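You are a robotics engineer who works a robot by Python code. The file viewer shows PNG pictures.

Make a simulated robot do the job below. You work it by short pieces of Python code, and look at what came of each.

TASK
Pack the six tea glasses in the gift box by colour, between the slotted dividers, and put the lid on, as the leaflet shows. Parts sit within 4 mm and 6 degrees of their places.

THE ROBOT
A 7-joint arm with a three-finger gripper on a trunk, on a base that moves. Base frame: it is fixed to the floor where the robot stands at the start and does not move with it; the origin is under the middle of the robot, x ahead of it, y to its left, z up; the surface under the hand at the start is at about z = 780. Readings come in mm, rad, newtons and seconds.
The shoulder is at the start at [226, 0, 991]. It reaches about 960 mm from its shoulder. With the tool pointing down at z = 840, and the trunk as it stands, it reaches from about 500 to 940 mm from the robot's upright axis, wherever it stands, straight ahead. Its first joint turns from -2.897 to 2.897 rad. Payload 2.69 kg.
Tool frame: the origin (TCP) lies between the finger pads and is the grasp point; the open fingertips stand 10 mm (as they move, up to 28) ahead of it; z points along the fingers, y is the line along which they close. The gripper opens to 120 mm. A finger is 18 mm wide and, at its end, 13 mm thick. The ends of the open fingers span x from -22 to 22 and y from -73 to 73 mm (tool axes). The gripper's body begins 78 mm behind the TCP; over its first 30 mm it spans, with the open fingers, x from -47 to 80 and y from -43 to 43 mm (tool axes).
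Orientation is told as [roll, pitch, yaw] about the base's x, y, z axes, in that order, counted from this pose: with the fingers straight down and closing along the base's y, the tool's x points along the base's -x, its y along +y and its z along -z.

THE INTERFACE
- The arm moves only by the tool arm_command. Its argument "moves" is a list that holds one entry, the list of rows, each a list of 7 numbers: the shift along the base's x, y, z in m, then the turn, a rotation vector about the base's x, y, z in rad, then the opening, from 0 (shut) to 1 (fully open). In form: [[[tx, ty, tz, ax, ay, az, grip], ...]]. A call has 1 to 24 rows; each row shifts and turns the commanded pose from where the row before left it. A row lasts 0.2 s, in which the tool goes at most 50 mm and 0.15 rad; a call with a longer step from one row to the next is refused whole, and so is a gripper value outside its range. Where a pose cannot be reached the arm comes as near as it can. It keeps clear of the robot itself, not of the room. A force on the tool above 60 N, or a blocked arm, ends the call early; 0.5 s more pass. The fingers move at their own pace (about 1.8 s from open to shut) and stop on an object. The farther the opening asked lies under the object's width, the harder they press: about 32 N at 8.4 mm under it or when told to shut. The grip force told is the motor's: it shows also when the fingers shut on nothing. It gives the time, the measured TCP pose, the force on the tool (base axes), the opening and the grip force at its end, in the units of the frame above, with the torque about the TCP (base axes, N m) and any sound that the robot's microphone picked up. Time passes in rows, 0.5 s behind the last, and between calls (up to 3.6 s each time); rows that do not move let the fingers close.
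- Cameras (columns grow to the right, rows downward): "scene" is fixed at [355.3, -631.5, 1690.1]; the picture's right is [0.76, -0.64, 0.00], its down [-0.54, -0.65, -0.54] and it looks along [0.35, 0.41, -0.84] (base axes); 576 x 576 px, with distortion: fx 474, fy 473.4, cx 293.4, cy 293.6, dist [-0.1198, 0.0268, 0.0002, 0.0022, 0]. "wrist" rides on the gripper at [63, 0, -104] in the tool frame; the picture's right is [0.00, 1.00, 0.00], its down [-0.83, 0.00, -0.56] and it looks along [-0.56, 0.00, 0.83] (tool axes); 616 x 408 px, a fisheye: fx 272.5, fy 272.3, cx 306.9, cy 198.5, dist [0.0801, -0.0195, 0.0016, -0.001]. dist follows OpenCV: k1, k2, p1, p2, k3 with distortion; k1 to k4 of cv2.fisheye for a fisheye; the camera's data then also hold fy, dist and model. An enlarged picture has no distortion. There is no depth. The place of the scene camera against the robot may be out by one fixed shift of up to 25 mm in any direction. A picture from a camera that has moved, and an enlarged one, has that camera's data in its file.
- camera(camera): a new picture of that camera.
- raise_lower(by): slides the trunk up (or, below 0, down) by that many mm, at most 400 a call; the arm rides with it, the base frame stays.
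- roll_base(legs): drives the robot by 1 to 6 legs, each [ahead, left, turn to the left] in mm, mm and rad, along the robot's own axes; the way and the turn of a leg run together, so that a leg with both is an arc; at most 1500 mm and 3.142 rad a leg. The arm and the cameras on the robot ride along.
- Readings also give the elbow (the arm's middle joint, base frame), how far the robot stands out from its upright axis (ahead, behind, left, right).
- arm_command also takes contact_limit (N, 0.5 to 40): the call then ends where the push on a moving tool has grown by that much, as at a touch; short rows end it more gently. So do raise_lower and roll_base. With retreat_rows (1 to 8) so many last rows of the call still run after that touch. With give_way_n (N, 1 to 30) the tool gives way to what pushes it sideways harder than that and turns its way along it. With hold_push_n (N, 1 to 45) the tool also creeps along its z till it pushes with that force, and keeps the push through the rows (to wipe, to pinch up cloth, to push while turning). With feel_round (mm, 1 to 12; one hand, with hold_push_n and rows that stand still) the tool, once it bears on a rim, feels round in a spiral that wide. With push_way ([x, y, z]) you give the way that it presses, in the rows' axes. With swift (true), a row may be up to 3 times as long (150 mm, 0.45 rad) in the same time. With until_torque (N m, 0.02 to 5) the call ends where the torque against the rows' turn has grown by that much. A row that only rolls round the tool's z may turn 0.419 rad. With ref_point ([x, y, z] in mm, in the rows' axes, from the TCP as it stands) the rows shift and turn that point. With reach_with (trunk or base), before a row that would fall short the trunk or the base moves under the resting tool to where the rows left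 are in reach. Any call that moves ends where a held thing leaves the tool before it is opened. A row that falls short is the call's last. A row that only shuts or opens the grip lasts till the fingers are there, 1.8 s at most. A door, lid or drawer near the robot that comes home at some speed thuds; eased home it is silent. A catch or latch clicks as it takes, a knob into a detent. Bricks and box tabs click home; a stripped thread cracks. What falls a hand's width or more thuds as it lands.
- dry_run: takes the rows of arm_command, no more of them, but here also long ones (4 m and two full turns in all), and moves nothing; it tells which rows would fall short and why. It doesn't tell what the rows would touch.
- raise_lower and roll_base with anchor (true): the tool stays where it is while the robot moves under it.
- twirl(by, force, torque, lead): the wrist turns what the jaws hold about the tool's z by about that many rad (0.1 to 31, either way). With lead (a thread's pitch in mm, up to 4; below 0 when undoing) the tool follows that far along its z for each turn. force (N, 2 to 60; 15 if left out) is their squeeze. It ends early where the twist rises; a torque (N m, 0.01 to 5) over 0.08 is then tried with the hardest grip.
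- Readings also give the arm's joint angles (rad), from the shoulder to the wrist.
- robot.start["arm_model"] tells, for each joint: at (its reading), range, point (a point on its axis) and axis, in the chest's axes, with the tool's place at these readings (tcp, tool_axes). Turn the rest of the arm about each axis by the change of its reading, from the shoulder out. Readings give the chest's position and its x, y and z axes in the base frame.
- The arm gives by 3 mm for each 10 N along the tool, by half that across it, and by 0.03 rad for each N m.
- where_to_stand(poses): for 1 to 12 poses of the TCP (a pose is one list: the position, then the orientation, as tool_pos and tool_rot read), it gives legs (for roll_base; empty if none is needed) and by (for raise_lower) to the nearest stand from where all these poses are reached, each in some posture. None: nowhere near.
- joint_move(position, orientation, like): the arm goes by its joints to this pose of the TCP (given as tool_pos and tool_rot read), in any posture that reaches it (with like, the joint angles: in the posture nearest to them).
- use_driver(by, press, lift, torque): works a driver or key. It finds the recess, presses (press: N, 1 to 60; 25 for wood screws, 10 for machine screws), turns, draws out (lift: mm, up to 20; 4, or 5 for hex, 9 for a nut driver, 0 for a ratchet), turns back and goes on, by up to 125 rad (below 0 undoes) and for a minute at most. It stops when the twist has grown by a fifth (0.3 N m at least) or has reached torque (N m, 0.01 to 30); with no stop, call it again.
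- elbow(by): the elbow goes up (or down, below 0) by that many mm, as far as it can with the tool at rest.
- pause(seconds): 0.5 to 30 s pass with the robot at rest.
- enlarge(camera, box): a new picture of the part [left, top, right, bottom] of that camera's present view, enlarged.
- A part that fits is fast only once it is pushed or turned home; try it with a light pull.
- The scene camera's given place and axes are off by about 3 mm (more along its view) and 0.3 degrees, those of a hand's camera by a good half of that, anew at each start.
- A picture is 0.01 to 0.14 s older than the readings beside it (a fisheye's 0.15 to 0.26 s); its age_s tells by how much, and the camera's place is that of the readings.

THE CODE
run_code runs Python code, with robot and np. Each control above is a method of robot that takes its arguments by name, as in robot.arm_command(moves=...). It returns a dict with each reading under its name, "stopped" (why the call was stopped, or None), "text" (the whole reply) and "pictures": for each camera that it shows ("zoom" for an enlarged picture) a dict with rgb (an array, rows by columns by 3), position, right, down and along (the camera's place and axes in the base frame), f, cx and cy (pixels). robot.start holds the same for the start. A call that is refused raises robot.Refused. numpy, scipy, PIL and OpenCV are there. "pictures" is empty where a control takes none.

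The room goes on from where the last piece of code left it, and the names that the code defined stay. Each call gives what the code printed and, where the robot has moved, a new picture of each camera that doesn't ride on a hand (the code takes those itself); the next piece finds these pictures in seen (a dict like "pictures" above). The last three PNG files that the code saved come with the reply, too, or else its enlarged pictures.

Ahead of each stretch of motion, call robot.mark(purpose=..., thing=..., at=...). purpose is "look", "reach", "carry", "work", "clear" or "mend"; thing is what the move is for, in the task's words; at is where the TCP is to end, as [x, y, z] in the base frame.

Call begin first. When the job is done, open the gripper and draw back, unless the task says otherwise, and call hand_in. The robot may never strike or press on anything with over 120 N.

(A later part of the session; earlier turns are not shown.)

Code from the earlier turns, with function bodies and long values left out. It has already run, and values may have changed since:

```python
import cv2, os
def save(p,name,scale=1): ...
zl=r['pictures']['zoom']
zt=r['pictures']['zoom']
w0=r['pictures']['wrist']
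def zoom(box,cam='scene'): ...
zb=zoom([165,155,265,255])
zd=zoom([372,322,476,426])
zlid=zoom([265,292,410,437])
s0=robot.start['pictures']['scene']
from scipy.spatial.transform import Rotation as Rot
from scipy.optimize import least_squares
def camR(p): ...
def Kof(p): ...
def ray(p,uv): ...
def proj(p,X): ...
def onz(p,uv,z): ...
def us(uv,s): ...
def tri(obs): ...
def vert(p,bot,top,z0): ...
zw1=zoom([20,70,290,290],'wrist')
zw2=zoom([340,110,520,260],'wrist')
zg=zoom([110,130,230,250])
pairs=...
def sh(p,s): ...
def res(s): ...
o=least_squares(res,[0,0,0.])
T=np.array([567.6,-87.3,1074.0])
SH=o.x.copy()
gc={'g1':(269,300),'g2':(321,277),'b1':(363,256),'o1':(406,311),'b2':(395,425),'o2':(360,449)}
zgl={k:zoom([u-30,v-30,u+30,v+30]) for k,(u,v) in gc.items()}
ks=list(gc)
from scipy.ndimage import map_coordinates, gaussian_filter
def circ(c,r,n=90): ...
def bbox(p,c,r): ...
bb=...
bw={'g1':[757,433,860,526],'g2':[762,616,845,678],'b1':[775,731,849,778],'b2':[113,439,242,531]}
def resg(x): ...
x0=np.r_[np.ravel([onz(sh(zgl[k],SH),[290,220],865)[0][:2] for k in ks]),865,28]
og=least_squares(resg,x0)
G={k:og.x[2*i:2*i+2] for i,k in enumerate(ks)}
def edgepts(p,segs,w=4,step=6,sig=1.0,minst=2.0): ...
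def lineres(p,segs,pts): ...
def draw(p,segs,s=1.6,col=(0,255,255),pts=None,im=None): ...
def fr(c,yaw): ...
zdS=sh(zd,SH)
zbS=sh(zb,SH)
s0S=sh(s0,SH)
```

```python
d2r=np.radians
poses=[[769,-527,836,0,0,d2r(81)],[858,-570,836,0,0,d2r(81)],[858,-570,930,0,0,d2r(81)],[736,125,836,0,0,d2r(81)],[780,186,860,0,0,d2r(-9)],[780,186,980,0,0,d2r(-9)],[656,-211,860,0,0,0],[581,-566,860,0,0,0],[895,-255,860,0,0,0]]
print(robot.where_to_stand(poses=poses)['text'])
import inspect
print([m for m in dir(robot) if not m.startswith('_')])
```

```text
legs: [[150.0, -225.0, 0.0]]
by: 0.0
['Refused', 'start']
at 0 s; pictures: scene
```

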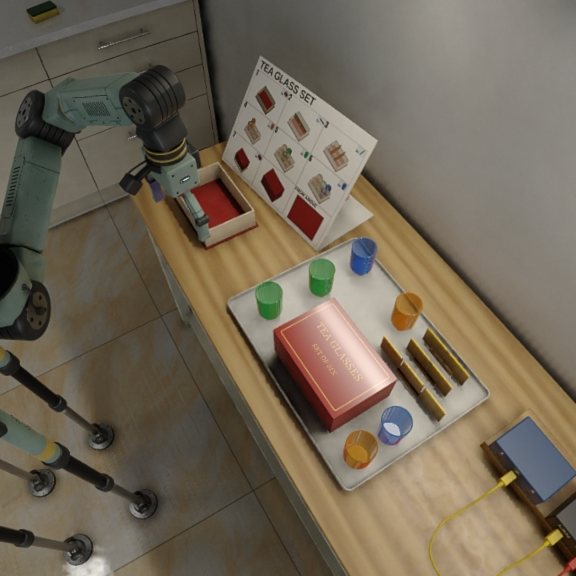

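```python
print('feet',onz(s0S,[[100,436],[143,503],[42,482],[78,549]],10))
print('table edge',onz(s0S,[[131,194],[200,322],[260,438],[335,575]],780))
AM=robot.start['arm_model']; q0=np.array(AM['at']); PT=np.array(AM['point']); AX=np.array(AM['axis']); AX/=np.linalg.norm(AX,axis=1,keepdims=True); RG=np.array(AM['range'])
R0=np.diag([-1.,1,-1])
def fk(q):
    R=np.eye(3);t=np.zeros(3);pts=[]
    for i in range(7):
        pts.append(R@PT[i]+t)
        Ri=Rot.from_rotvec(AX[i]*(q[i]-q0[i])).as_matrix(); t=t+R@(PT[i]-Ri@PT[i]); R=R@Ri
    return R@np.array(AM['tcp'])+t, R@np.array(AM['tool_axes']).T, np.array(pts)
def toolR(rpy): return Rot.from_euler('xyz',rpy).as_matrix()@R0
def ik(pos,R,chest,qi,head=0,wq=3):
    Rh=Rot.from_euler('z',head).as_matrix()
    def f(q):
        p,Rr,_=fk(q); return np.r_[Rh@p+chest-pos,300*Rot.from_matrix(Rh@Rr@R.T).as_rotvec(),wq*(q-qi)]
    s=least_squares(f,np.clip(qi,RG[:,0]+1e-3,RG[:,1]-1e-3),bounds=(RG[:,0],RG[:,1])); return s.x,np.linalg.norm(s.fun[:6])
print('links',np.linalg.norm(PT[3]-PT[1]),np.linalg.norm(PT[5]-PT[3]))
for b in ([80,-225],[110,-225],[150,-225]):
    ch=np.array([b[0]+125.6,b[1],991.2]);print(b)
    for P in poses:
        q,e=ik(np.array(P[:3]),toolR(P[3:]),ch,q0);print(P[:3],q,round(e,1),fk(q)[2][3]+ch)
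save(zoom([0,250,326,576]),'a.png',1.5)
```

```text
feet [[ 107.07  153.32   10.  ]
 [ 109.32 -145.84   10.  ]
 [-142.89  139.     10.  ]
 [-143.52 -135.56   10.  ]]
table edge [[ 597.19  325.57  780.  ]
 [ 520.72 -128.55  780.  ]
 [ 463.71 -418.03  780.  ]
 [ 412.23 -690.23  780.  ]]
links 361.7127727907877 361.81329439366925
[80, -225]
[769, -527, 836] [-0.22  1.73  1.53  1.57  1.41  1.61  0.37] 0.1 [ 659.74 -182.64 1051.41]
[858, -570, 836] [0.02 1.69 1.53 1.07 1.48 1.66 0.63] 0.1 [ 662.   -267.91 1035.6 ]
[858, -570, 930] [0.07 1.83 1.5  0.94 1.4  1.78 0.69] 0.1 [ 649.72 -285.15 1084.98]
[736, 125, 836] [-1.47  1.65  1.45  1.56  1.49  1.69  1.62] 0.0 [ 377.26  127.95 1024.72]
[780, 186, 860] [-1.4   1.68  1.44  1.51  1.57  1.67  3.  ] 82.8 [ 399.31  121.42 1036.43]
[780, 186, 980] [-1.34  1.71  1.16  1.4   1.57  1.95  3.  ] 93.7 [ 418.96  112.78 1053.57]
[656, -211, 860] [-1.17  1.61  1.27  2.28  1.34  1.77  2.01] 0.0 [ 476.14   92.93 1017.04]
[581, -566, 860] [-0.13  1.78  1.43  1.99  1.32  1.61  1.26] 0.0 [ 657.97 -213.23 1072.03]
[895, -255, 860] [-0.65  1.69  1.45  1.38  1.47  1.72  2.39] 0.1 [ 611.16  -37.62 1039.76]
[110, -225]
[769, -527, 836] [-0.24  1.75  1.53  1.68  1.38  1.59  0.29] 0.1 [ 687.51 -174.72 1058.03]
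[858, -570, 836] [-0.03  1.7   1.53  1.22  1.46  1.65  0.53] 0.1 [ 693.34 -249.44 1038.75]
[858, -570, 930] [0.01 1.84 1.49 1.11 1.36 1.76 0.58] 0.1 [ 681.2  -263.17 1090.89]
[736, 125, 836] [-1.55  1.64  1.44  1.66  1.48  1.7   1.61] 0.0 [ 377.65  132.9  1022.37]
[780, 186, 860] [-1.47  1.67  1.42  1.58  1.57  1.7   3.  ] 78.7 [ 406.65  127.45 1030.78]
[780, 186, 980] [-1.39  1.67  1.11  1.46  1.57  2.    3.  ] 87.9 [ 432.24  119.69 1043.02]
[656, -211, 860] [-1.22  1.6   1.24  2.37  1.31  1.78  1.96] 0.0 [ 491.87  100.52 1012.46]
[581, -566, 860] [-0.11  1.8   1.42  2.05  1.3   1.59  1.18] 0.0 [ 686.48 -220.28 1078.93]
[895, -255, 860] [-0.71  1.69  1.43  1.52  1.46  1.72  2.32] 0.0 [ 628.04  -17.48 1038.63]
[150, -225]
[769, -527, 836] [-0.26  1.78  1.53  1.8   1.35  1.56  0.19] 0.1 [ 724.29 -167.96 1068.62]
[858, -570, 836] [-0.08  1.72  1.53  1.39  1.44  1.63  0.41] 0.1 [ 733.34 -231.4  1044.24]
[858, -570, 930] [-0.05  1.87  1.5   1.29  1.3   1.72  0.46] 0.1 [ 719.73 -241.8  1101.32]
[736, 125, 836] [-1.66  1.63  1.42  1.78  1.48  1.71  1.6 ] 0.0 [ 378.32  135.69 1018.28]
[780, 186, 860] [-1.55  1.64  1.38  1.67  1.57  1.75  3.  ] 75.0 [ 415.93  133.13 1022.  ]
[780, 186, 980] [-1.48  1.67  1.11  1.55  1.52  2.01  3.  ] 81.9 [ 440.29  127.08 1043.04]
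[656, -211, 860] [-1.27  1.58  1.2   2.48  1.27  1.79  1.89] 0.0 [ 513.42  109.11 1005.64]
[581, -566, 860] [-0.08  1.83  1.42  2.13  1.27  1.56  1.07] 0.1 [ 723.55 -233.48 1089.65]
[895, -255, 860] [-0.79  1.68  1.4   1.69  1.44  1.72  2.23] 0.0 [ 650.7     5.36 1036.92]
at 0 s; pictures: a.png
```

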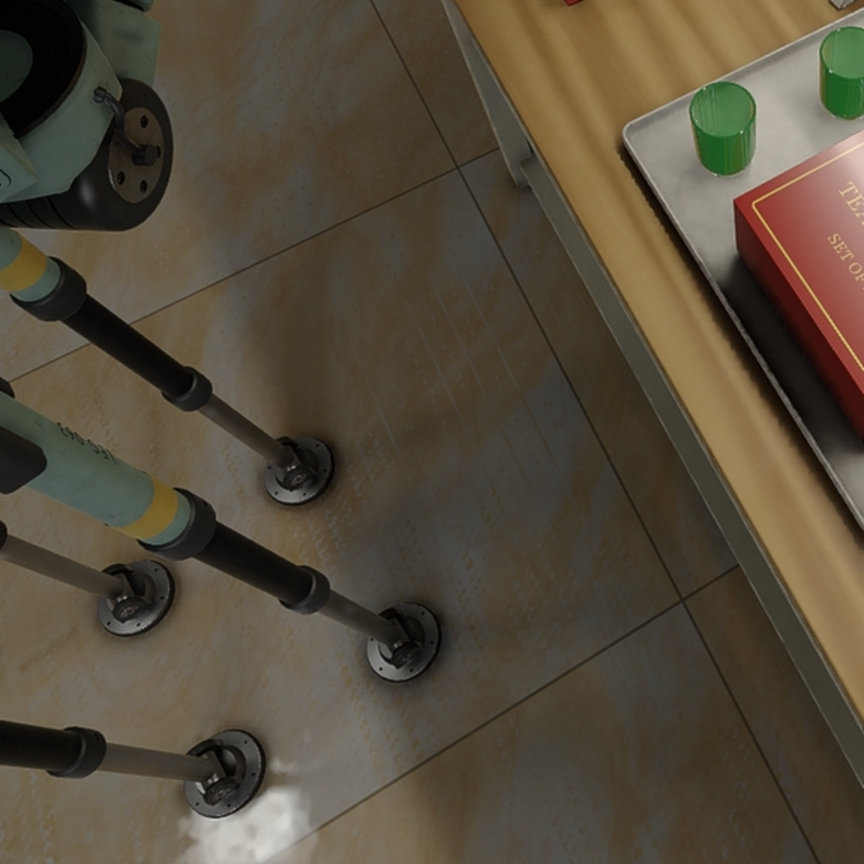

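```python
def show(r,keys=('time','tool_pos','tool_rot','ft_force','torque','grip_width','finger_force','joint angles')):
    print(' | '.join(f"{k}: {r.get(k)}" for k in keys), '| stopped:',r.get('stopped'))
    for k in r:
        if k not in robot.start: print('   ',k,':',r[k])
robot.mark(purpose='reach',thing='long divider',at=[769,-527,836])
r=robot.roll_base(legs=[[90,-220,0]]); print(r['text']); last=r
zw3=zoom([120,60,420,320],'wrist'); save(zw3,'a.png',1.6)
w1=robot.camera(camera='wrist')['pictures']['wrist']; save(w1,'b.png',1.6)
zb2=zoom([165,155,265,255]); save(zb2,'c.png',1.6)
```

```text
time: 2.4
tool_pos: [657.2, -307.6, 1074.7]
tool_rot: [0.0, 0.002, 0.002]
ft_force: [0.0, 0.0, 0.1]
torque: [-0.01, -0.01, 0.01]
grip_width: 120.0
finger_force: 0.0
joint angles: [-0.831, 1.963, 0.934, 1.906, 0.939, 1.974, 1.801]
elbow: [557.0, -3.9, 1146.4]
trunk travel left (down, up): [-568.0, 45.0]
robot x, y, heading: [87.2, -222.8, 0.002]
stands out: [614.0, 306.0, 306.0, 306.0]
chest position: [215.7, -222.6, 991.6]
chest axes: [[1.0, 0.0015, 0.0002], [-0.0015, 1.0, -0.0005], [-0.0002, 0.0005, 1.0]]
at 2 s; pictures: scene, a.png, b.png, c.png
```

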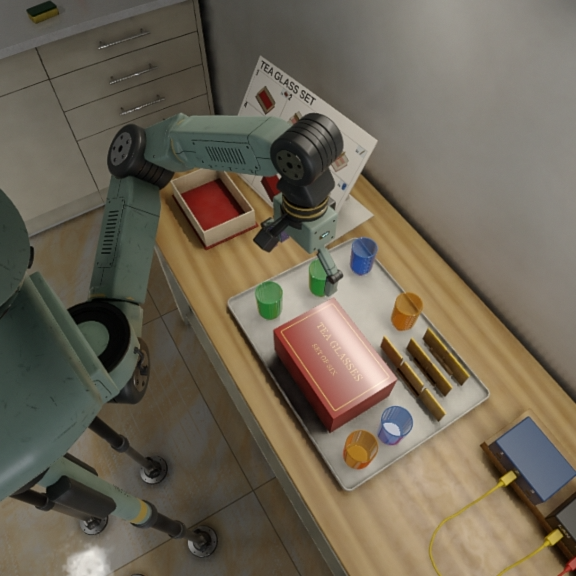

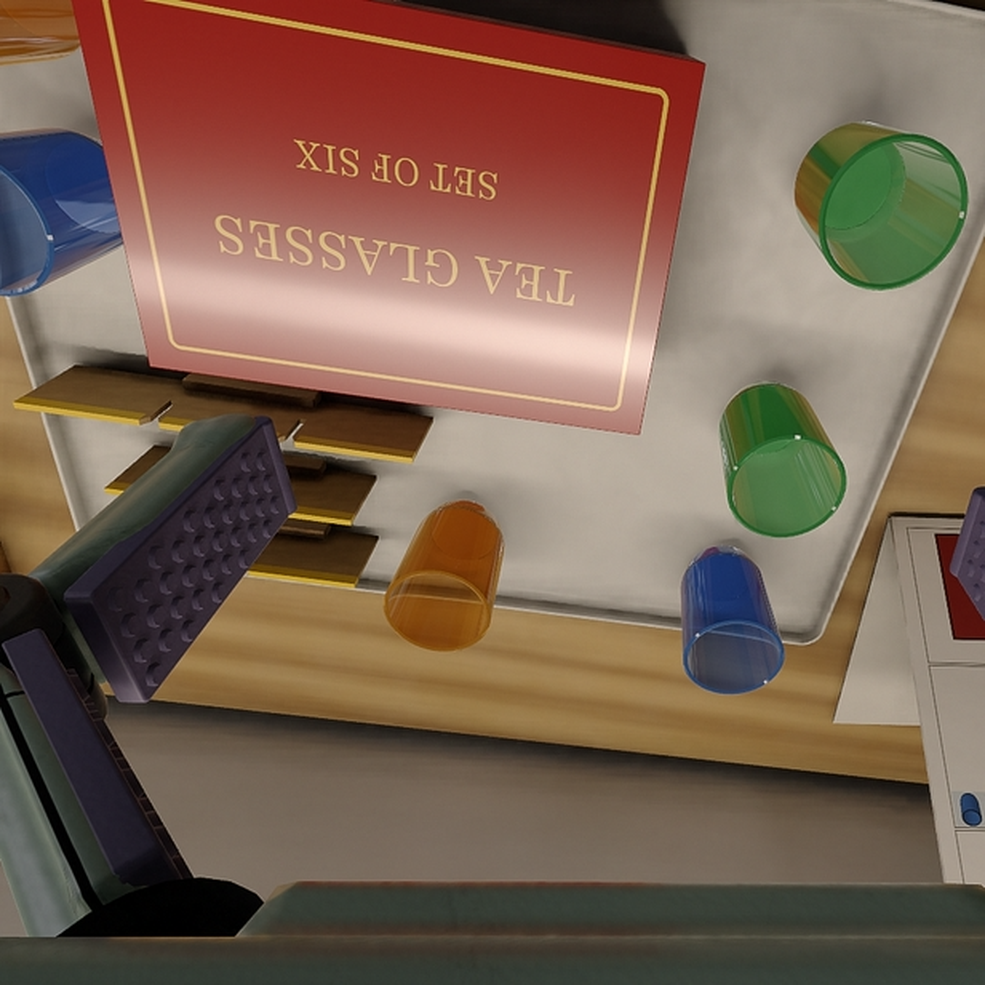

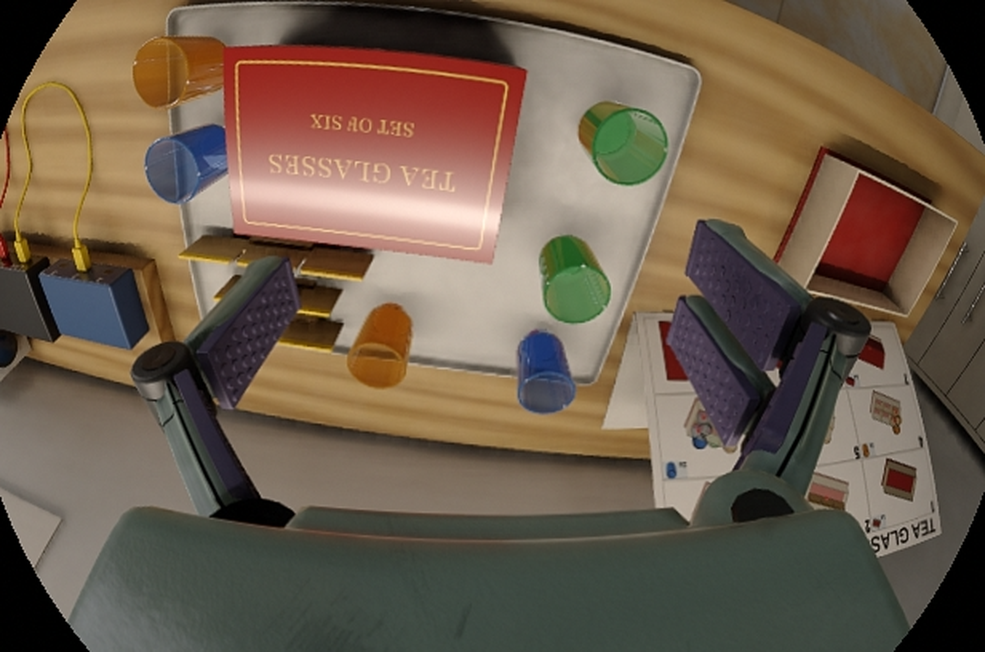

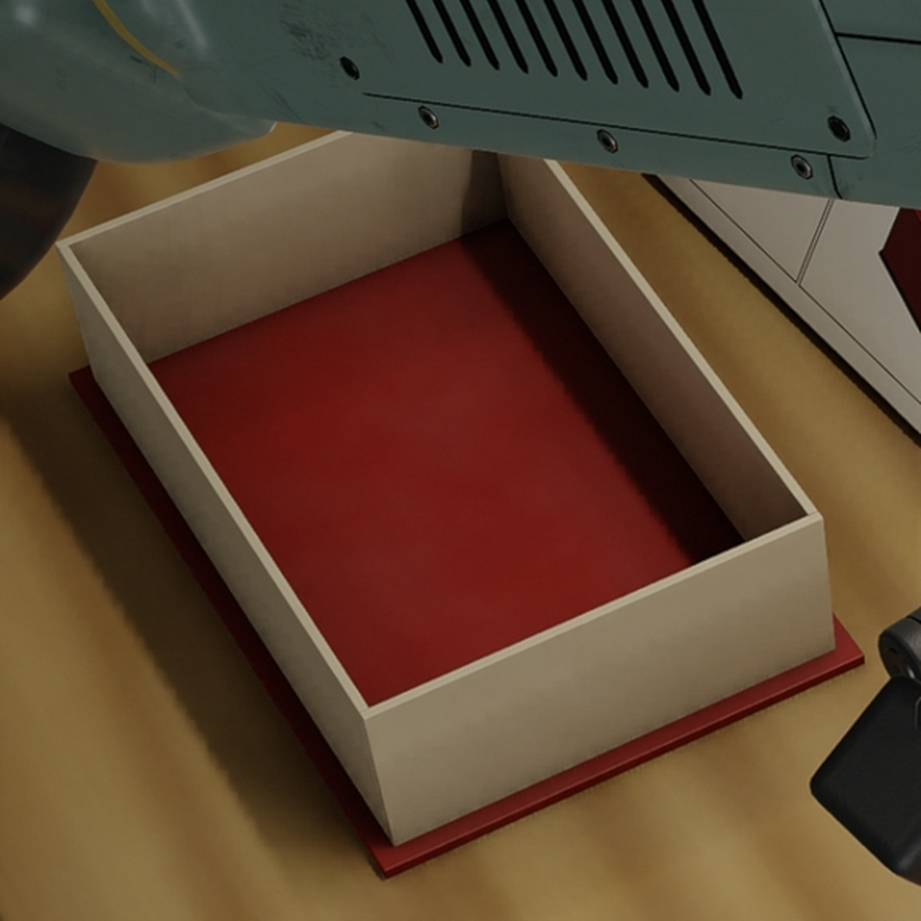

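```python
zw4=zoom([470,80,610,210],'wrist')
def YR(yaw): return Rot.from_euler('z',yaw,degrees=True)
cmd={'p':np.array(last['tool_pos']),'R':Rot.from_euler('xyz',last['tool_rot']),'g':120.}
def sync(r):
    cmd['p']=np.array(r['tool_pos']);cmd['R']=Rot.from_euler('xyz',r['tool_rot'])
def plan(wps,v=46,w=0.14,blend=30,ease=True):
    """wps: (pos, rot or yaw(deg) or None, opening mm or None[, speed])"""
    P=[cmd['p']];R=[cmd['R']];Gs=[cmd['g']];V=[]
    for wp in wps:
        p,rr,g=wp[:3]
        P.append(np.array(p,float)); R.append(R[-1] if rr is None else (rr if isinstance(rr,Rot) else YR(rr))); Gs.append(Gs[-1] if g is None else g); V.append(wp[3] if len(wp)>3 else v)
    n=len(wps)
    def at(u):
        i=min(int(u),n-1);t=u-i
        return P[i]+(P[i+1]-P[i])*t, Rot.from_rotvec((R[i+1]*R[i].inv()).as_rotvec()*t)*R[i], Gs[i]+(Gs[i+1]-Gs[i])*t, V[i]
    L=[max(np.linalg.norm(P[i+1]-P[i]),1e-6) for i in range(n)]
    U=np.linspace(0,n,n*100+1); S=[list(at(u)) for u in U]
    for k in range(1,n):
        b=blend[k-1] if hasattr(blend,'__len__') else blend
        if b<=0: continue
        a0=k-min(.5,b/L[k-1]);a1=k+min(.5,b/L[k]);A=at(a0)[0];B=at(a1)[0]
        for j,u in enumerate(U):
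            if a0<u<a1:
                t=.5*(u-a0)/(k-a0) if u<=k else .5+.5*(u-k)/(a1-k)
                S[j][0]=(1-t)**2*A+2*t*(1-t)*P[k]+t*t*B
    c=np.r_[0,np.cumsum([max(np.linalg.norm(S[j+1][0]-S[j][0])/S[j][3],(S[j+1][1]*S[j][1].inv()).magnitude()/w,1e-9) for j in range(len(S)-1)])]
    N=1
    while True:
        wt=np.ones(N)
        if ease and N>=2: wt[0]=.55;wt[-1]=.5
        if wt.sum()>=c[-1]: break
        N+=1
    tt=np.cumsum(wt)/wt.sum()*c[-1]; rows=[];pp,rp=P[0],R[0]
    for t in tt:
        x=np.interp(t,c,np.arange(len(c)));j=min(int(x),len(S)-2);f=x-j
        p=S[j][0]*(1-f)+S[j+1][0]*f; rr=Rot.from_rotvec((S[j+1][1]*S[j][1].inv()).as_rotvec()*f)*S[j][1]; g=S[j][2]*(1-f)+S[j+1][2]*f
        rows.append([float(a) for a in np.r_[(p-pp)/1000,(rr*rp.inv()).as_rotvec(),np.clip(g/120,0,1)]]);pp,rp=p,rr
    return rows,(P[-1],R[-1],Gs[-1])
def go(wps,hold=0,pre=[],quiet=False,**kw):
    global last
    pk={k:kw.pop(k) for k in ('v','w','blend','ease') if k in kw}
    rows,(p,R,g)=plan(wps,**pk); rows=list(pre)+rows+[[0,0,0,0,0,0,rows[-1][6]]]*hold
    for i in range(0,len(rows),24):
        r=robot.arm_command(moves=[rows[i:i+24]],**kw); last=r
        if r['stopped']: break
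    cmd['g']=g
    if r['stopped']: sync(r)
    else: cmd['p'],cmd['R']=p,R
    if not quiet: print(len(rows),'rows; err',np.array(r['tool_pos'])-p); show(r)
    return r
def grip(g,n=1):
    global last
    r=robot.arm_command(moves=[[[0,0,0,0,0,0,g/120]]*n]);cmd['g']=g;last=r;show(r);return r
wps=[([768.9,-526.6,960],81,34),([768.9,-526.6,895],81,26)]
rows,_=plan(wps,blend=60); print(len(rows),robot.dry_run(moves=[rows])['text'])
r=go(wps,blend=60); print(r['text'])
w2=robot.camera(camera='wrist')['pictures']['wrist']; save(w2,'a.png',1.6)
zw5=zoom([167,0,447,280],'wrist'); save(zw5,'b.png',1.6)
zs5=zoom([362,302,496,436]); save(zs5,'c.png',1.6)
```

```text
13 every row is in reach
13 rows; err [-0.3 -1.2 -0.9]
time: 5.4 | tool_pos: [768.6, -527.8, 894.1] | tool_rot: [0.002, 0.0, 1.414] | ft_force: [0.2, 0.4, -0.5] | torque: [-0.03, -0.01, -0.01] | grip_width: 25.5 | finger_force: 0.1 | joint angles: [-0.211, 1.916, 1.567, 1.55, 1.223, 1.581, 0.389] | stopped: None
    joints allow a turn about the tool's z of : [2.618, -3.491]
time: 5.4
tool_pos: [768.6, -527.8, 894.1]
tool_rot: [0.002, 0.0, 1.414]
ft_force: [0.2, 0.4, -0.5]
torque: [-0.03, -0.01, -0.01]
grip_width: 25.5
finger_force: 0.1
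joint angles: [-0.211, 1.916, 1.567, 1.55, 1.223, 1.581, 0.389]
elbow: [654.9, -183.9, 1113.7]
joints allow a turn about the tool's z of: [2.618, -3.491]
trunk travel left (down, up): [-568.0, 45.0]
robot x, y, heading: [87.4, -223.2, 0.002]
stands out: [724.0, 306.0, 306.0, 394.0]
chest position: [215.3, -221.6, 991.4]
chest axes: [[1.0, 0.0015, -0.0001], [-0.0015, 1.0, -0.0001], [0.0001, 0.0001, 1.0]]
at 5 s; pictures: scene, a.png, b.png, c.png
```

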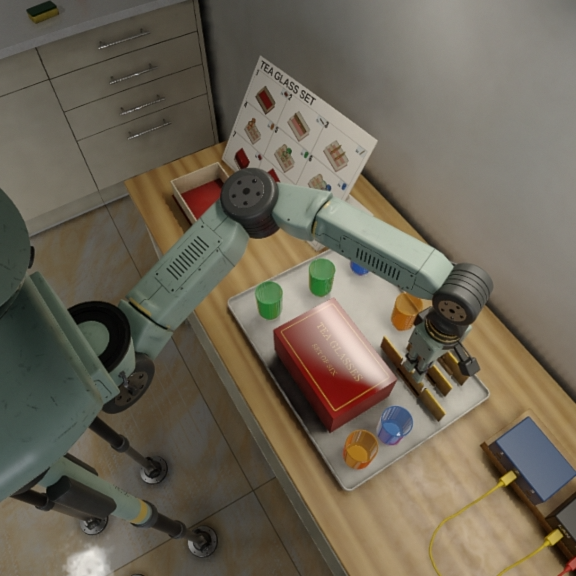

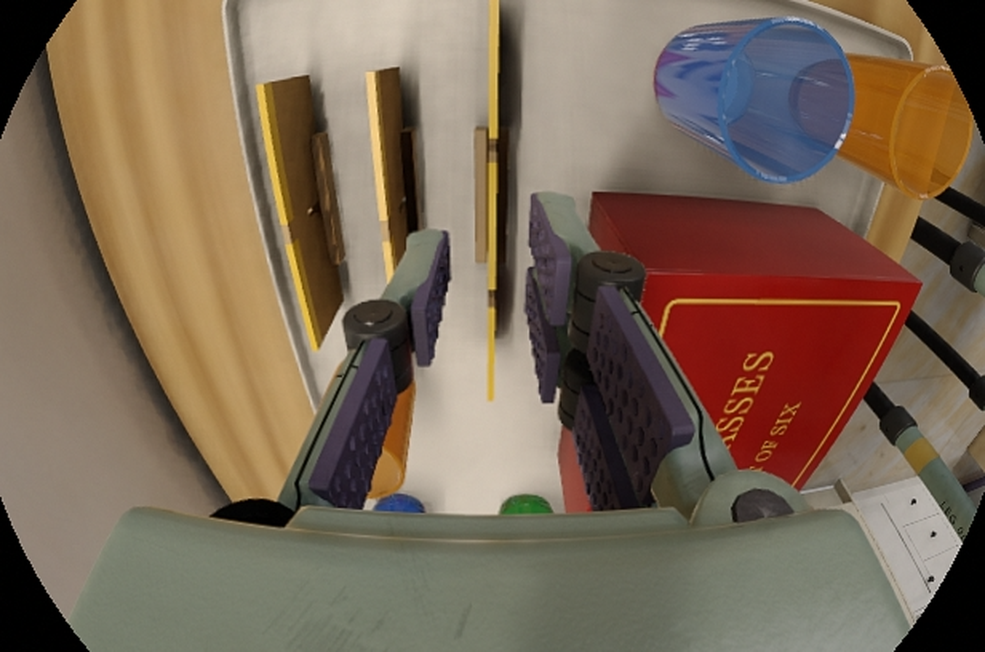

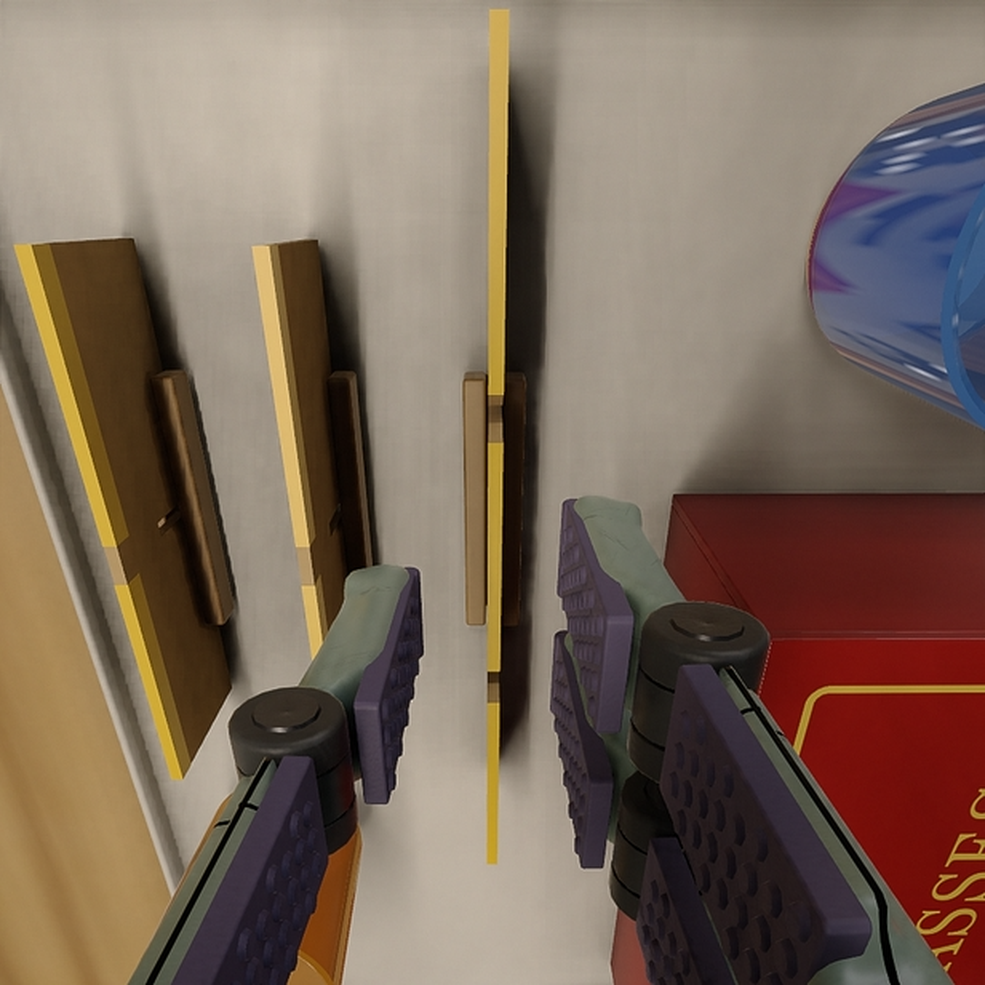

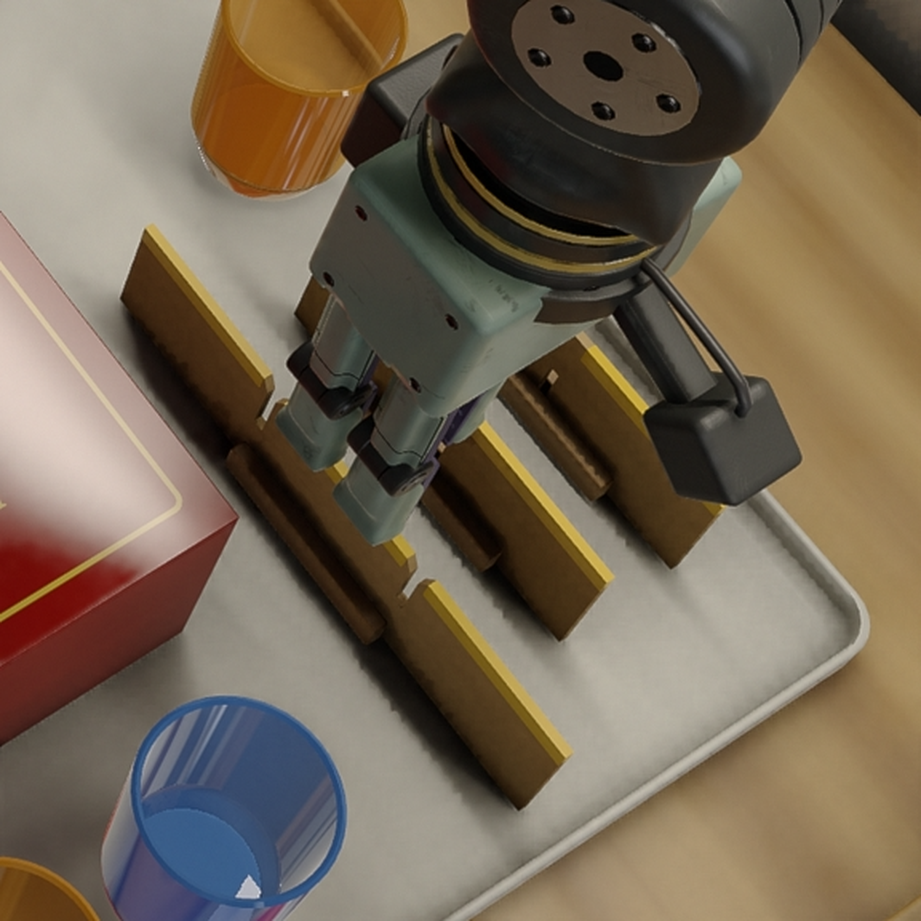

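```python
OBS={
'LA':[(zlid,[54,238]),(zw1,[634,400]),(zw3,[706,63])],
'LB':[(zlid,[432,800]),(zw1,[175,332]),(w2,[921,283])],
'LC':[(zlid,[835,549]),(zd,[223,496]),(zw3,[150,366])],
'LD':[(zlid,[433,32]),(zw3,[640,434])],
'LCb':[(zlid,[783,657]),(zw5,[673,494])],
'LBb':[(zlid,[411,890]),(zw1,[352,299]),(w2,[818,208])],
'LAb':[(zlid,[63,362]),(zw1,[709,354])],
'Lp':[(zd,[107.5,118.5]),(zw3,[413,461]),(zw5,[492,863])],
'Lm':[(zd,[650,803]),(zw3,[14,406]),(zw5,[499.5,10])],
'S1m':[(zd,[704,576]),(zw5,[261,246]),(zw3,[106,490])],
'S1p':[(zd,[341,138.5]),(zw3,[350,524])],
'S2m':[(zd,[853.5,479]),(zw5,[23,245])],
'S2p':[(zd,[487,52.5]),(zw5,[177,779]),(zw3,[356,584])],
'S2mb':[(zd,[783,563]),(zw5,[134,239])],
'S1mb':[(zd,[637,657]),(zw5,[317,240])],
'BA':[(zb2,[364,717]),(zw2,[249,358]),(w1,[858,170])],
'BB':[(zb2,[822,516]),(zw2,[124,689])],
'BC':[(zb2,[55,242]),(zw2,[836,451]),(w1,[957,222])],
'BD':[(zb,[489,72]),(w1,[907,316])],
'PA':[(zb,[386,872]),(zw2,[193,275])],
'PB':[(zb,[864,657]),(zw2,[80,613])],
}
def isscene(p): return abs(p['position'][2]-1690.1)<.2
def vkey(p): return tuple(np.round(p['position'],1))
def corr(p,x,dv=None):
    q=dict(p);R=camR(p)
    if isscene(p): t=x[0:3];Rn=R@Rot.from_rotvec(x[3:6]/1000).as_matrix()
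    else:
        t=R.T@x[6:9];Rn=Rot.from_rotvec(x[9:12]/1000).as_matrix()@R
        if dv is not None: t=t+dv[:3];Rn=Rn@Rot.from_rotvec(dv[3:]/1000).as_matrix()
    q['position']=np.array(p['position'])+t;q['right'],q['down'],q['along']=Rn;return q
def bundle():
    global CAL,PTS,DV
    names=list(OBS);views=sorted({vkey(p) for n in names for p,_ in OBS[n] if not isscene(p)});nv=len(views)
    c0=np.r_[SH,np.zeros(9)]
    x0=np.r_[c0,np.zeros(6*nv),np.ravel([tri([(corr(p,c0),us(u,1.6)) for p,u in OBS[n]])[0] for n in names])]
    pre=[(i,p,camR(p)@ray(p,us(u,1.6))[0]) for i,n in enumerate(names) for p,u in OBS[n]]
    def f(x):
        out=[x[0:3]/15,x[3:6]/4,x[6:9]/1.5,x[9:12]/2.5,x[12:12+6*nv]/np.tile([.5,.5,.5,1.3,1.3,1.3],nv)];X=x[12+6*nv:].reshape(-1,3);cache={}
        for i,p,d in pre:
            k=vkey(p)
            if k not in cache:
                q=corr(p,x,None if isscene(p) else x[12+6*views.index(k):][:6]);cache[k]=(q['position'],np.array([q['right'],q['down'],q['along']]))
            o_,R=cache[k];c=R@(X[i]-o_);c/=np.linalg.norm(c)
            out.append((c-d)/max(0.7/p['f'],0.00025 if isscene(p) else 0.001))
        return np.concatenate(out)
    s=least_squares(f,x0,loss='soft_l1',f_scale=2);CAL=s.x[:12];PTS=dict(zip(names,s.x[12+6*nv:].reshape(-1,3)));DV={k:s.x[12+6*i:][:6] for i,k in enumerate(views)}
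    print('cal',CAL,'cost',s.cost,'max',np.abs(s.fun).max());print(DV)
    sd=np.sqrt(np.diag(np.linalg.inv(s.jac.T@s.jac)));print('sd',sd[:12])
    for i,n in enumerate(names): print(n,PTS[n],sd[12+6*nv+3*i:][:3])
bundle()
def C(p): return corr(p,CAL,DV.get(vkey(p)))
for a,b in (('Lp','Lm'),('S1p','S1m'),('S2p','S2m'),('BA','BB'),('BA','BC'),('BB','BD'),('BC','BD'),('LA','LB'),('LB','LC')):
    d=PTS[a]-PTS[b];print(a,b,np.linalg.norm(d).round(2),(PTS[a]+PTS[b])/2,(np.degrees(np.arctan2(d[1],d[0]))%90).round(2))
```

```text
cal [ -4.42 -12.66   9.54   1.82  -2.37   2.72  -0.02  -0.11   0.03  -1.26  -7.57  -3.71] cost 16.523002401250842 max 3.027248951897954
{(np.float64(504.6), np.float64(-87.2), np.float64(1177.1)): array([-0.3 ,  0.28, -0.31, -1.01, -0.84, -0.29]), (np.float64(593.0), np.float64(-308.9), np.float64(1177.5)): array([ 0.29, -0.27, -0.28, -0.44,  0.18, -0.06]), (np.float64(759.8), np.float64(-589.8), np.float64(997.7)): array([ 0.02,  0.  ,  0.67, -0.28,  0.04,  0.41])}
sd [3.04 2.32 3.24 2.25 2.84 2.38 1.03 1.25 1.38 2.05 2.29 2.27]
LA [ 602.99 -283.23  872.02] [1.08 0.92 1.98]
LB [ 572.32 -492.17  869.98] [1.24 1.12 1.85]
LC [ 714.68 -514.66  871.74] [0.98 0.98 2.06]
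LD [ 747.04 -304.21  870.64] [1.17 0.88 2.68]
LCb [ 715.28 -514.43  778.63] [0.96 1.05 2.15]
LBb [ 572.02 -492.3   780.25] [1.26 1.16 2.09]
LAb [ 602.84 -283.51  782.09] [1.18 1.02 2.25]
Lp [ 783.83 -423.55  828.52] [0.8  0.83 1.97]
Lm [ 752.4  -617.7   829.29] [1.03 1.24 2.07]
S1m [ 802.17 -591.72  829.47] [1.04 1.15 2.28]
S1p [ 821.66 -464.11  830.98] [1.06 0.88 2.37]
S2m [ 846.23 -598.78  830.14] [2.52 1.17 4.76]
S2p [ 867.98 -470.74  827.84] [0.95 0.9  2.06]
S2mb [ 844.94 -598.65  779.65] [1.91 1.21 4.12]
S1mb [ 801.01 -591.35  777.99] [1.13 1.19 2.71]
BA [650.46  38.66 839.05] [1.41 1.48 2.6 ]
BB [785.21  17.53 837.91] [1.31 1.3  2.35]
BC [682.02 238.04 840.13] [2.28 4.15 4.37]
BD [814.59 213.33 842.07] [3.9  7.02 7.  ]
PA [643.3   33.51 784.06] [1.4  1.48 2.73]
PB [789.79  10.57 782.56] [1.31 1.34 2.52]
Lp Lm 196.68 [ 768.12 -520.63  828.9 ] 80.8
S1p S1m 129.1 [ 811.91 -527.91  830.23] 81.31
S2p S2m 129.9 [ 857.1  -534.76  828.99] 80.36
BA BB 136.4 [717.84  28.09 838.48] 81.09
BA BC 201.87 [666.24 138.35 839.59] 81.01
BB BD 198.03 [799.9  115.43 839.99] 81.47
BC BD 134.87 [748.31 225.68 841.1 ] 79.44
LA LB 211.19 [ 587.66 -387.7   871.  ] 81.65
LB LC 144.13 [ 643.5  -503.42  870.86] 81.02
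at 5 s; pictures: none, as the robot has not moved
```

```python
cmd['p']=cmd['p']+[-.2,-.8,-.6]
r=go([([768.6,-521.5,834],81,20)],v=35)
r=grip(0)
gL=r
def wz(box): return zoom(box,'wrist')
def wc(): return robot.camera(camera='wrist')['pictures']['wrist']
w3=wc(); save(w3,'a.png',1.6)
zw6=wz([147,0,467,320]); save(zw6,'b.png',1.6)
zs6=zoom([372,322,476,426]); save(zs6,'c.png',1.6)
```

```text
3 rows; err [ 1.7 -2.3 -1.1]
time: 6.6 | tool_pos: [770.3, -523.8, 832.9] | tool_rot: [0.002, 0.002, 1.413] | ft_force: [-0.3, -0.2, 0.8] | torque: [-0.01, 0.03, -0.01] | grip_width: 20.5 | finger_force: 0.1 | joint angles: [-0.227, 1.843, 1.639, 1.607, 1.3, 1.494, 0.37] | stopped: None
    joints allow a turn about the tool's z of : [2.618, -3.491]
time: 7.6 | tool_pos: [770.1, -521.6, 833.3] | tool_rot: [0.004, 0.002, 1.414] | ft_force: [-2.7, 0.9, -0.1] | torque: [0.0, 0.1, 0.06] | grip_width: 3.1 | finger_force: 29.2 | joint angles: [-0.227, 1.841, 1.639, 1.606, 1.297, 1.496, 0.37] | stopped: None
    mean force : [-1.15, 0.27, -0.31]
    joints allow a turn about the tool's z of : [2.618, -3.491]
at 8 s; pictures: scene, a.png, b.png, c.png
```

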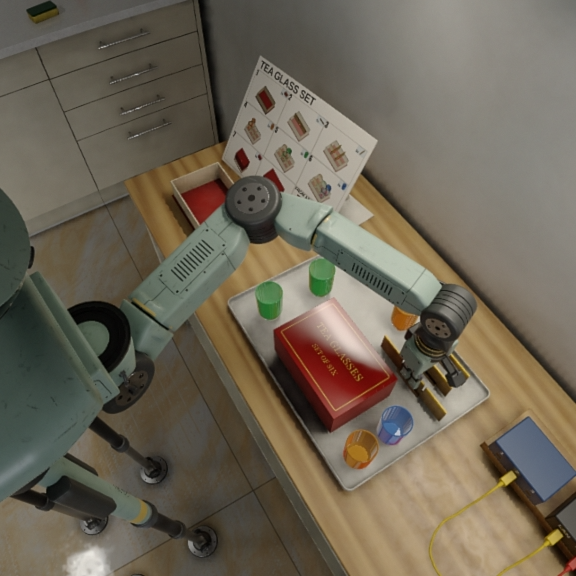

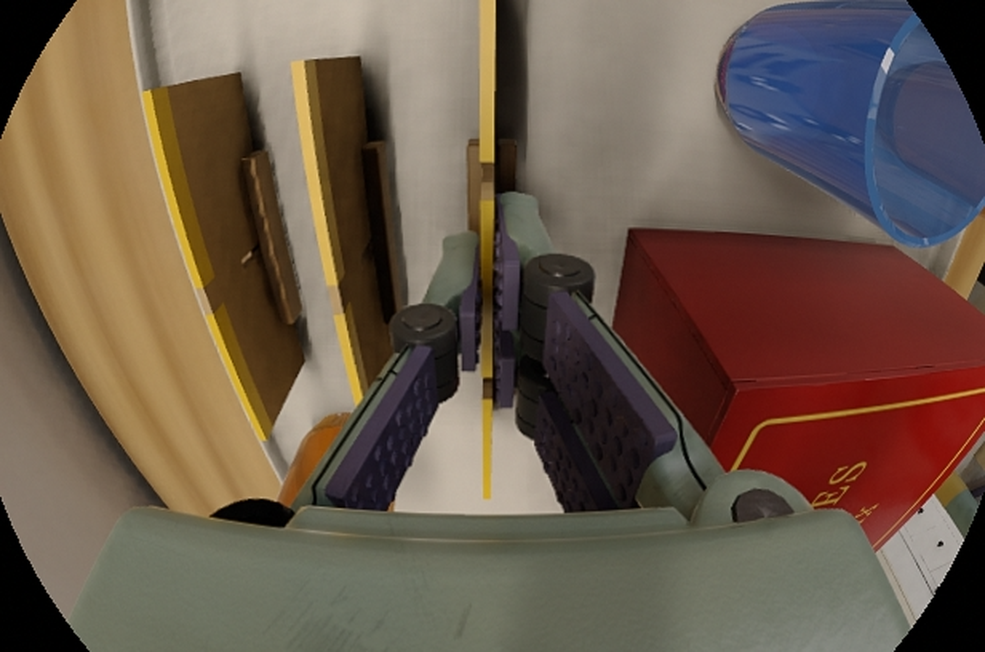

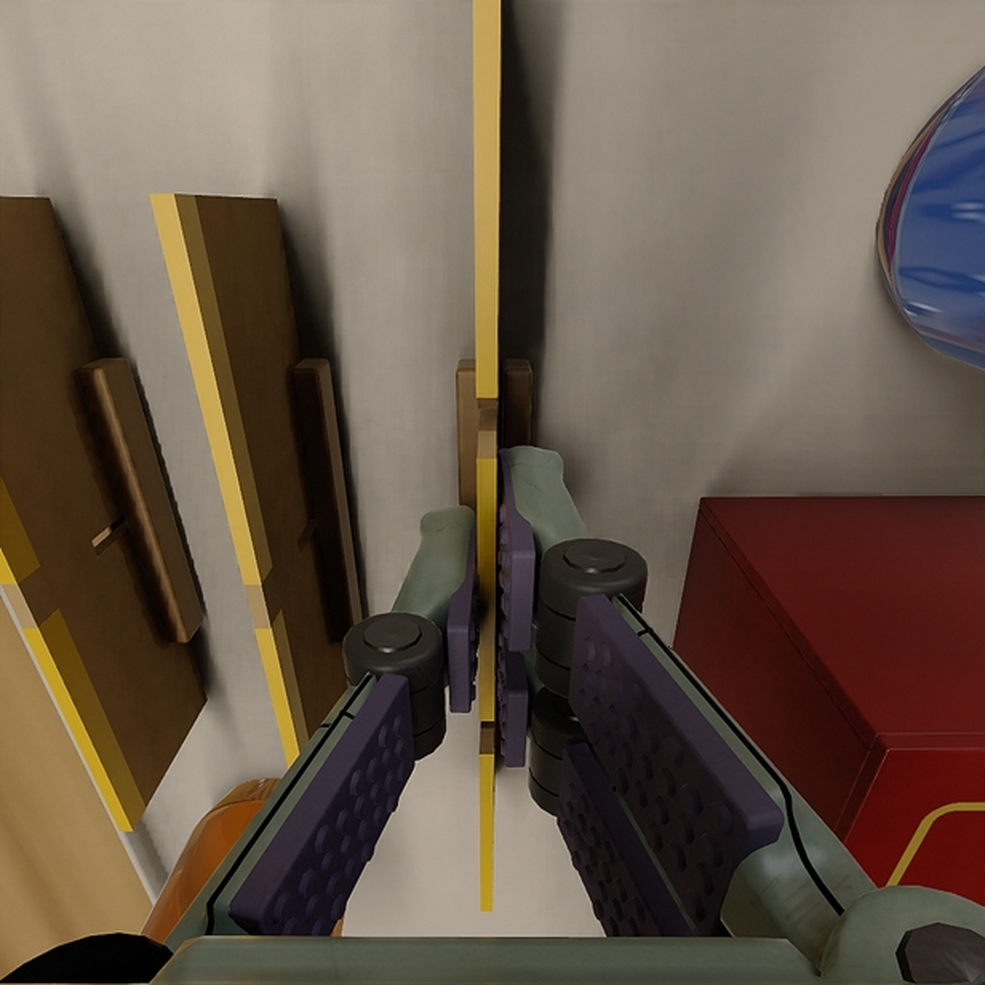

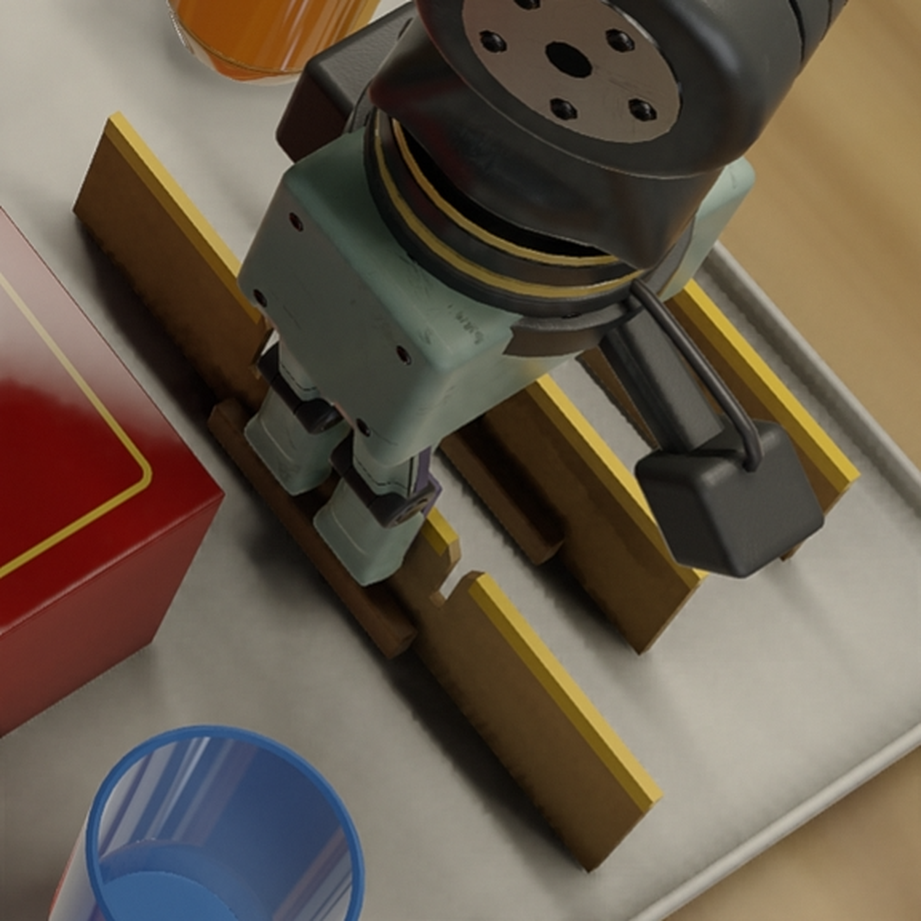

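```python
robot.mark(purpose='carry',thing='long divider',at=[733.8,128.5,835])
p=cmd['p'].copy()
wps=[(p+[0,0,30],None,0,22),(p+[0,0,135],None,0),([733.8,128.5,969],None,0),([733.8,128.5,902],None,0,25)]
rows,_=plan(wps,blend=[0,40,35]); print(len(rows),robot.dry_run(moves=[rows[:24]])['text'])
r=go(wps,blend=[0,40,35])
w4=wc(); save(w4,'a.png',1.6)
zw7=wz([147,0,467,320]); save(zw7,'b.png',1.6)
zs7=zoom([165,155,265,255]); save(zs7,'c.png',1.6)
print(w4['position'],zw7['position'])
```

```text
21 every row is in reach
21 rows; err [ 1.2 -2.5 -1.2]
time: 12.4 | tool_pos: [735.0, 126.0, 900.8] | tool_rot: [0.0, 0.002, 1.413] | ft_force: [-1.1, 0.2, -0.6] | torque: [-0.02, -0.02, -0.04] | grip_width: 3.1 | finger_force: 28.7 | joint angles: [-1.489, 1.792, 1.421, 1.546, 1.351, 1.724, 1.641] | stopped: None
    joints allow a turn about the tool's z of : [1.396, -2.618]
[ 725.7   63.8 1005.2] [ 725.7   63.8 1005.2]
at 12 s; pictures: scene, a.png, b.png, c.png
```

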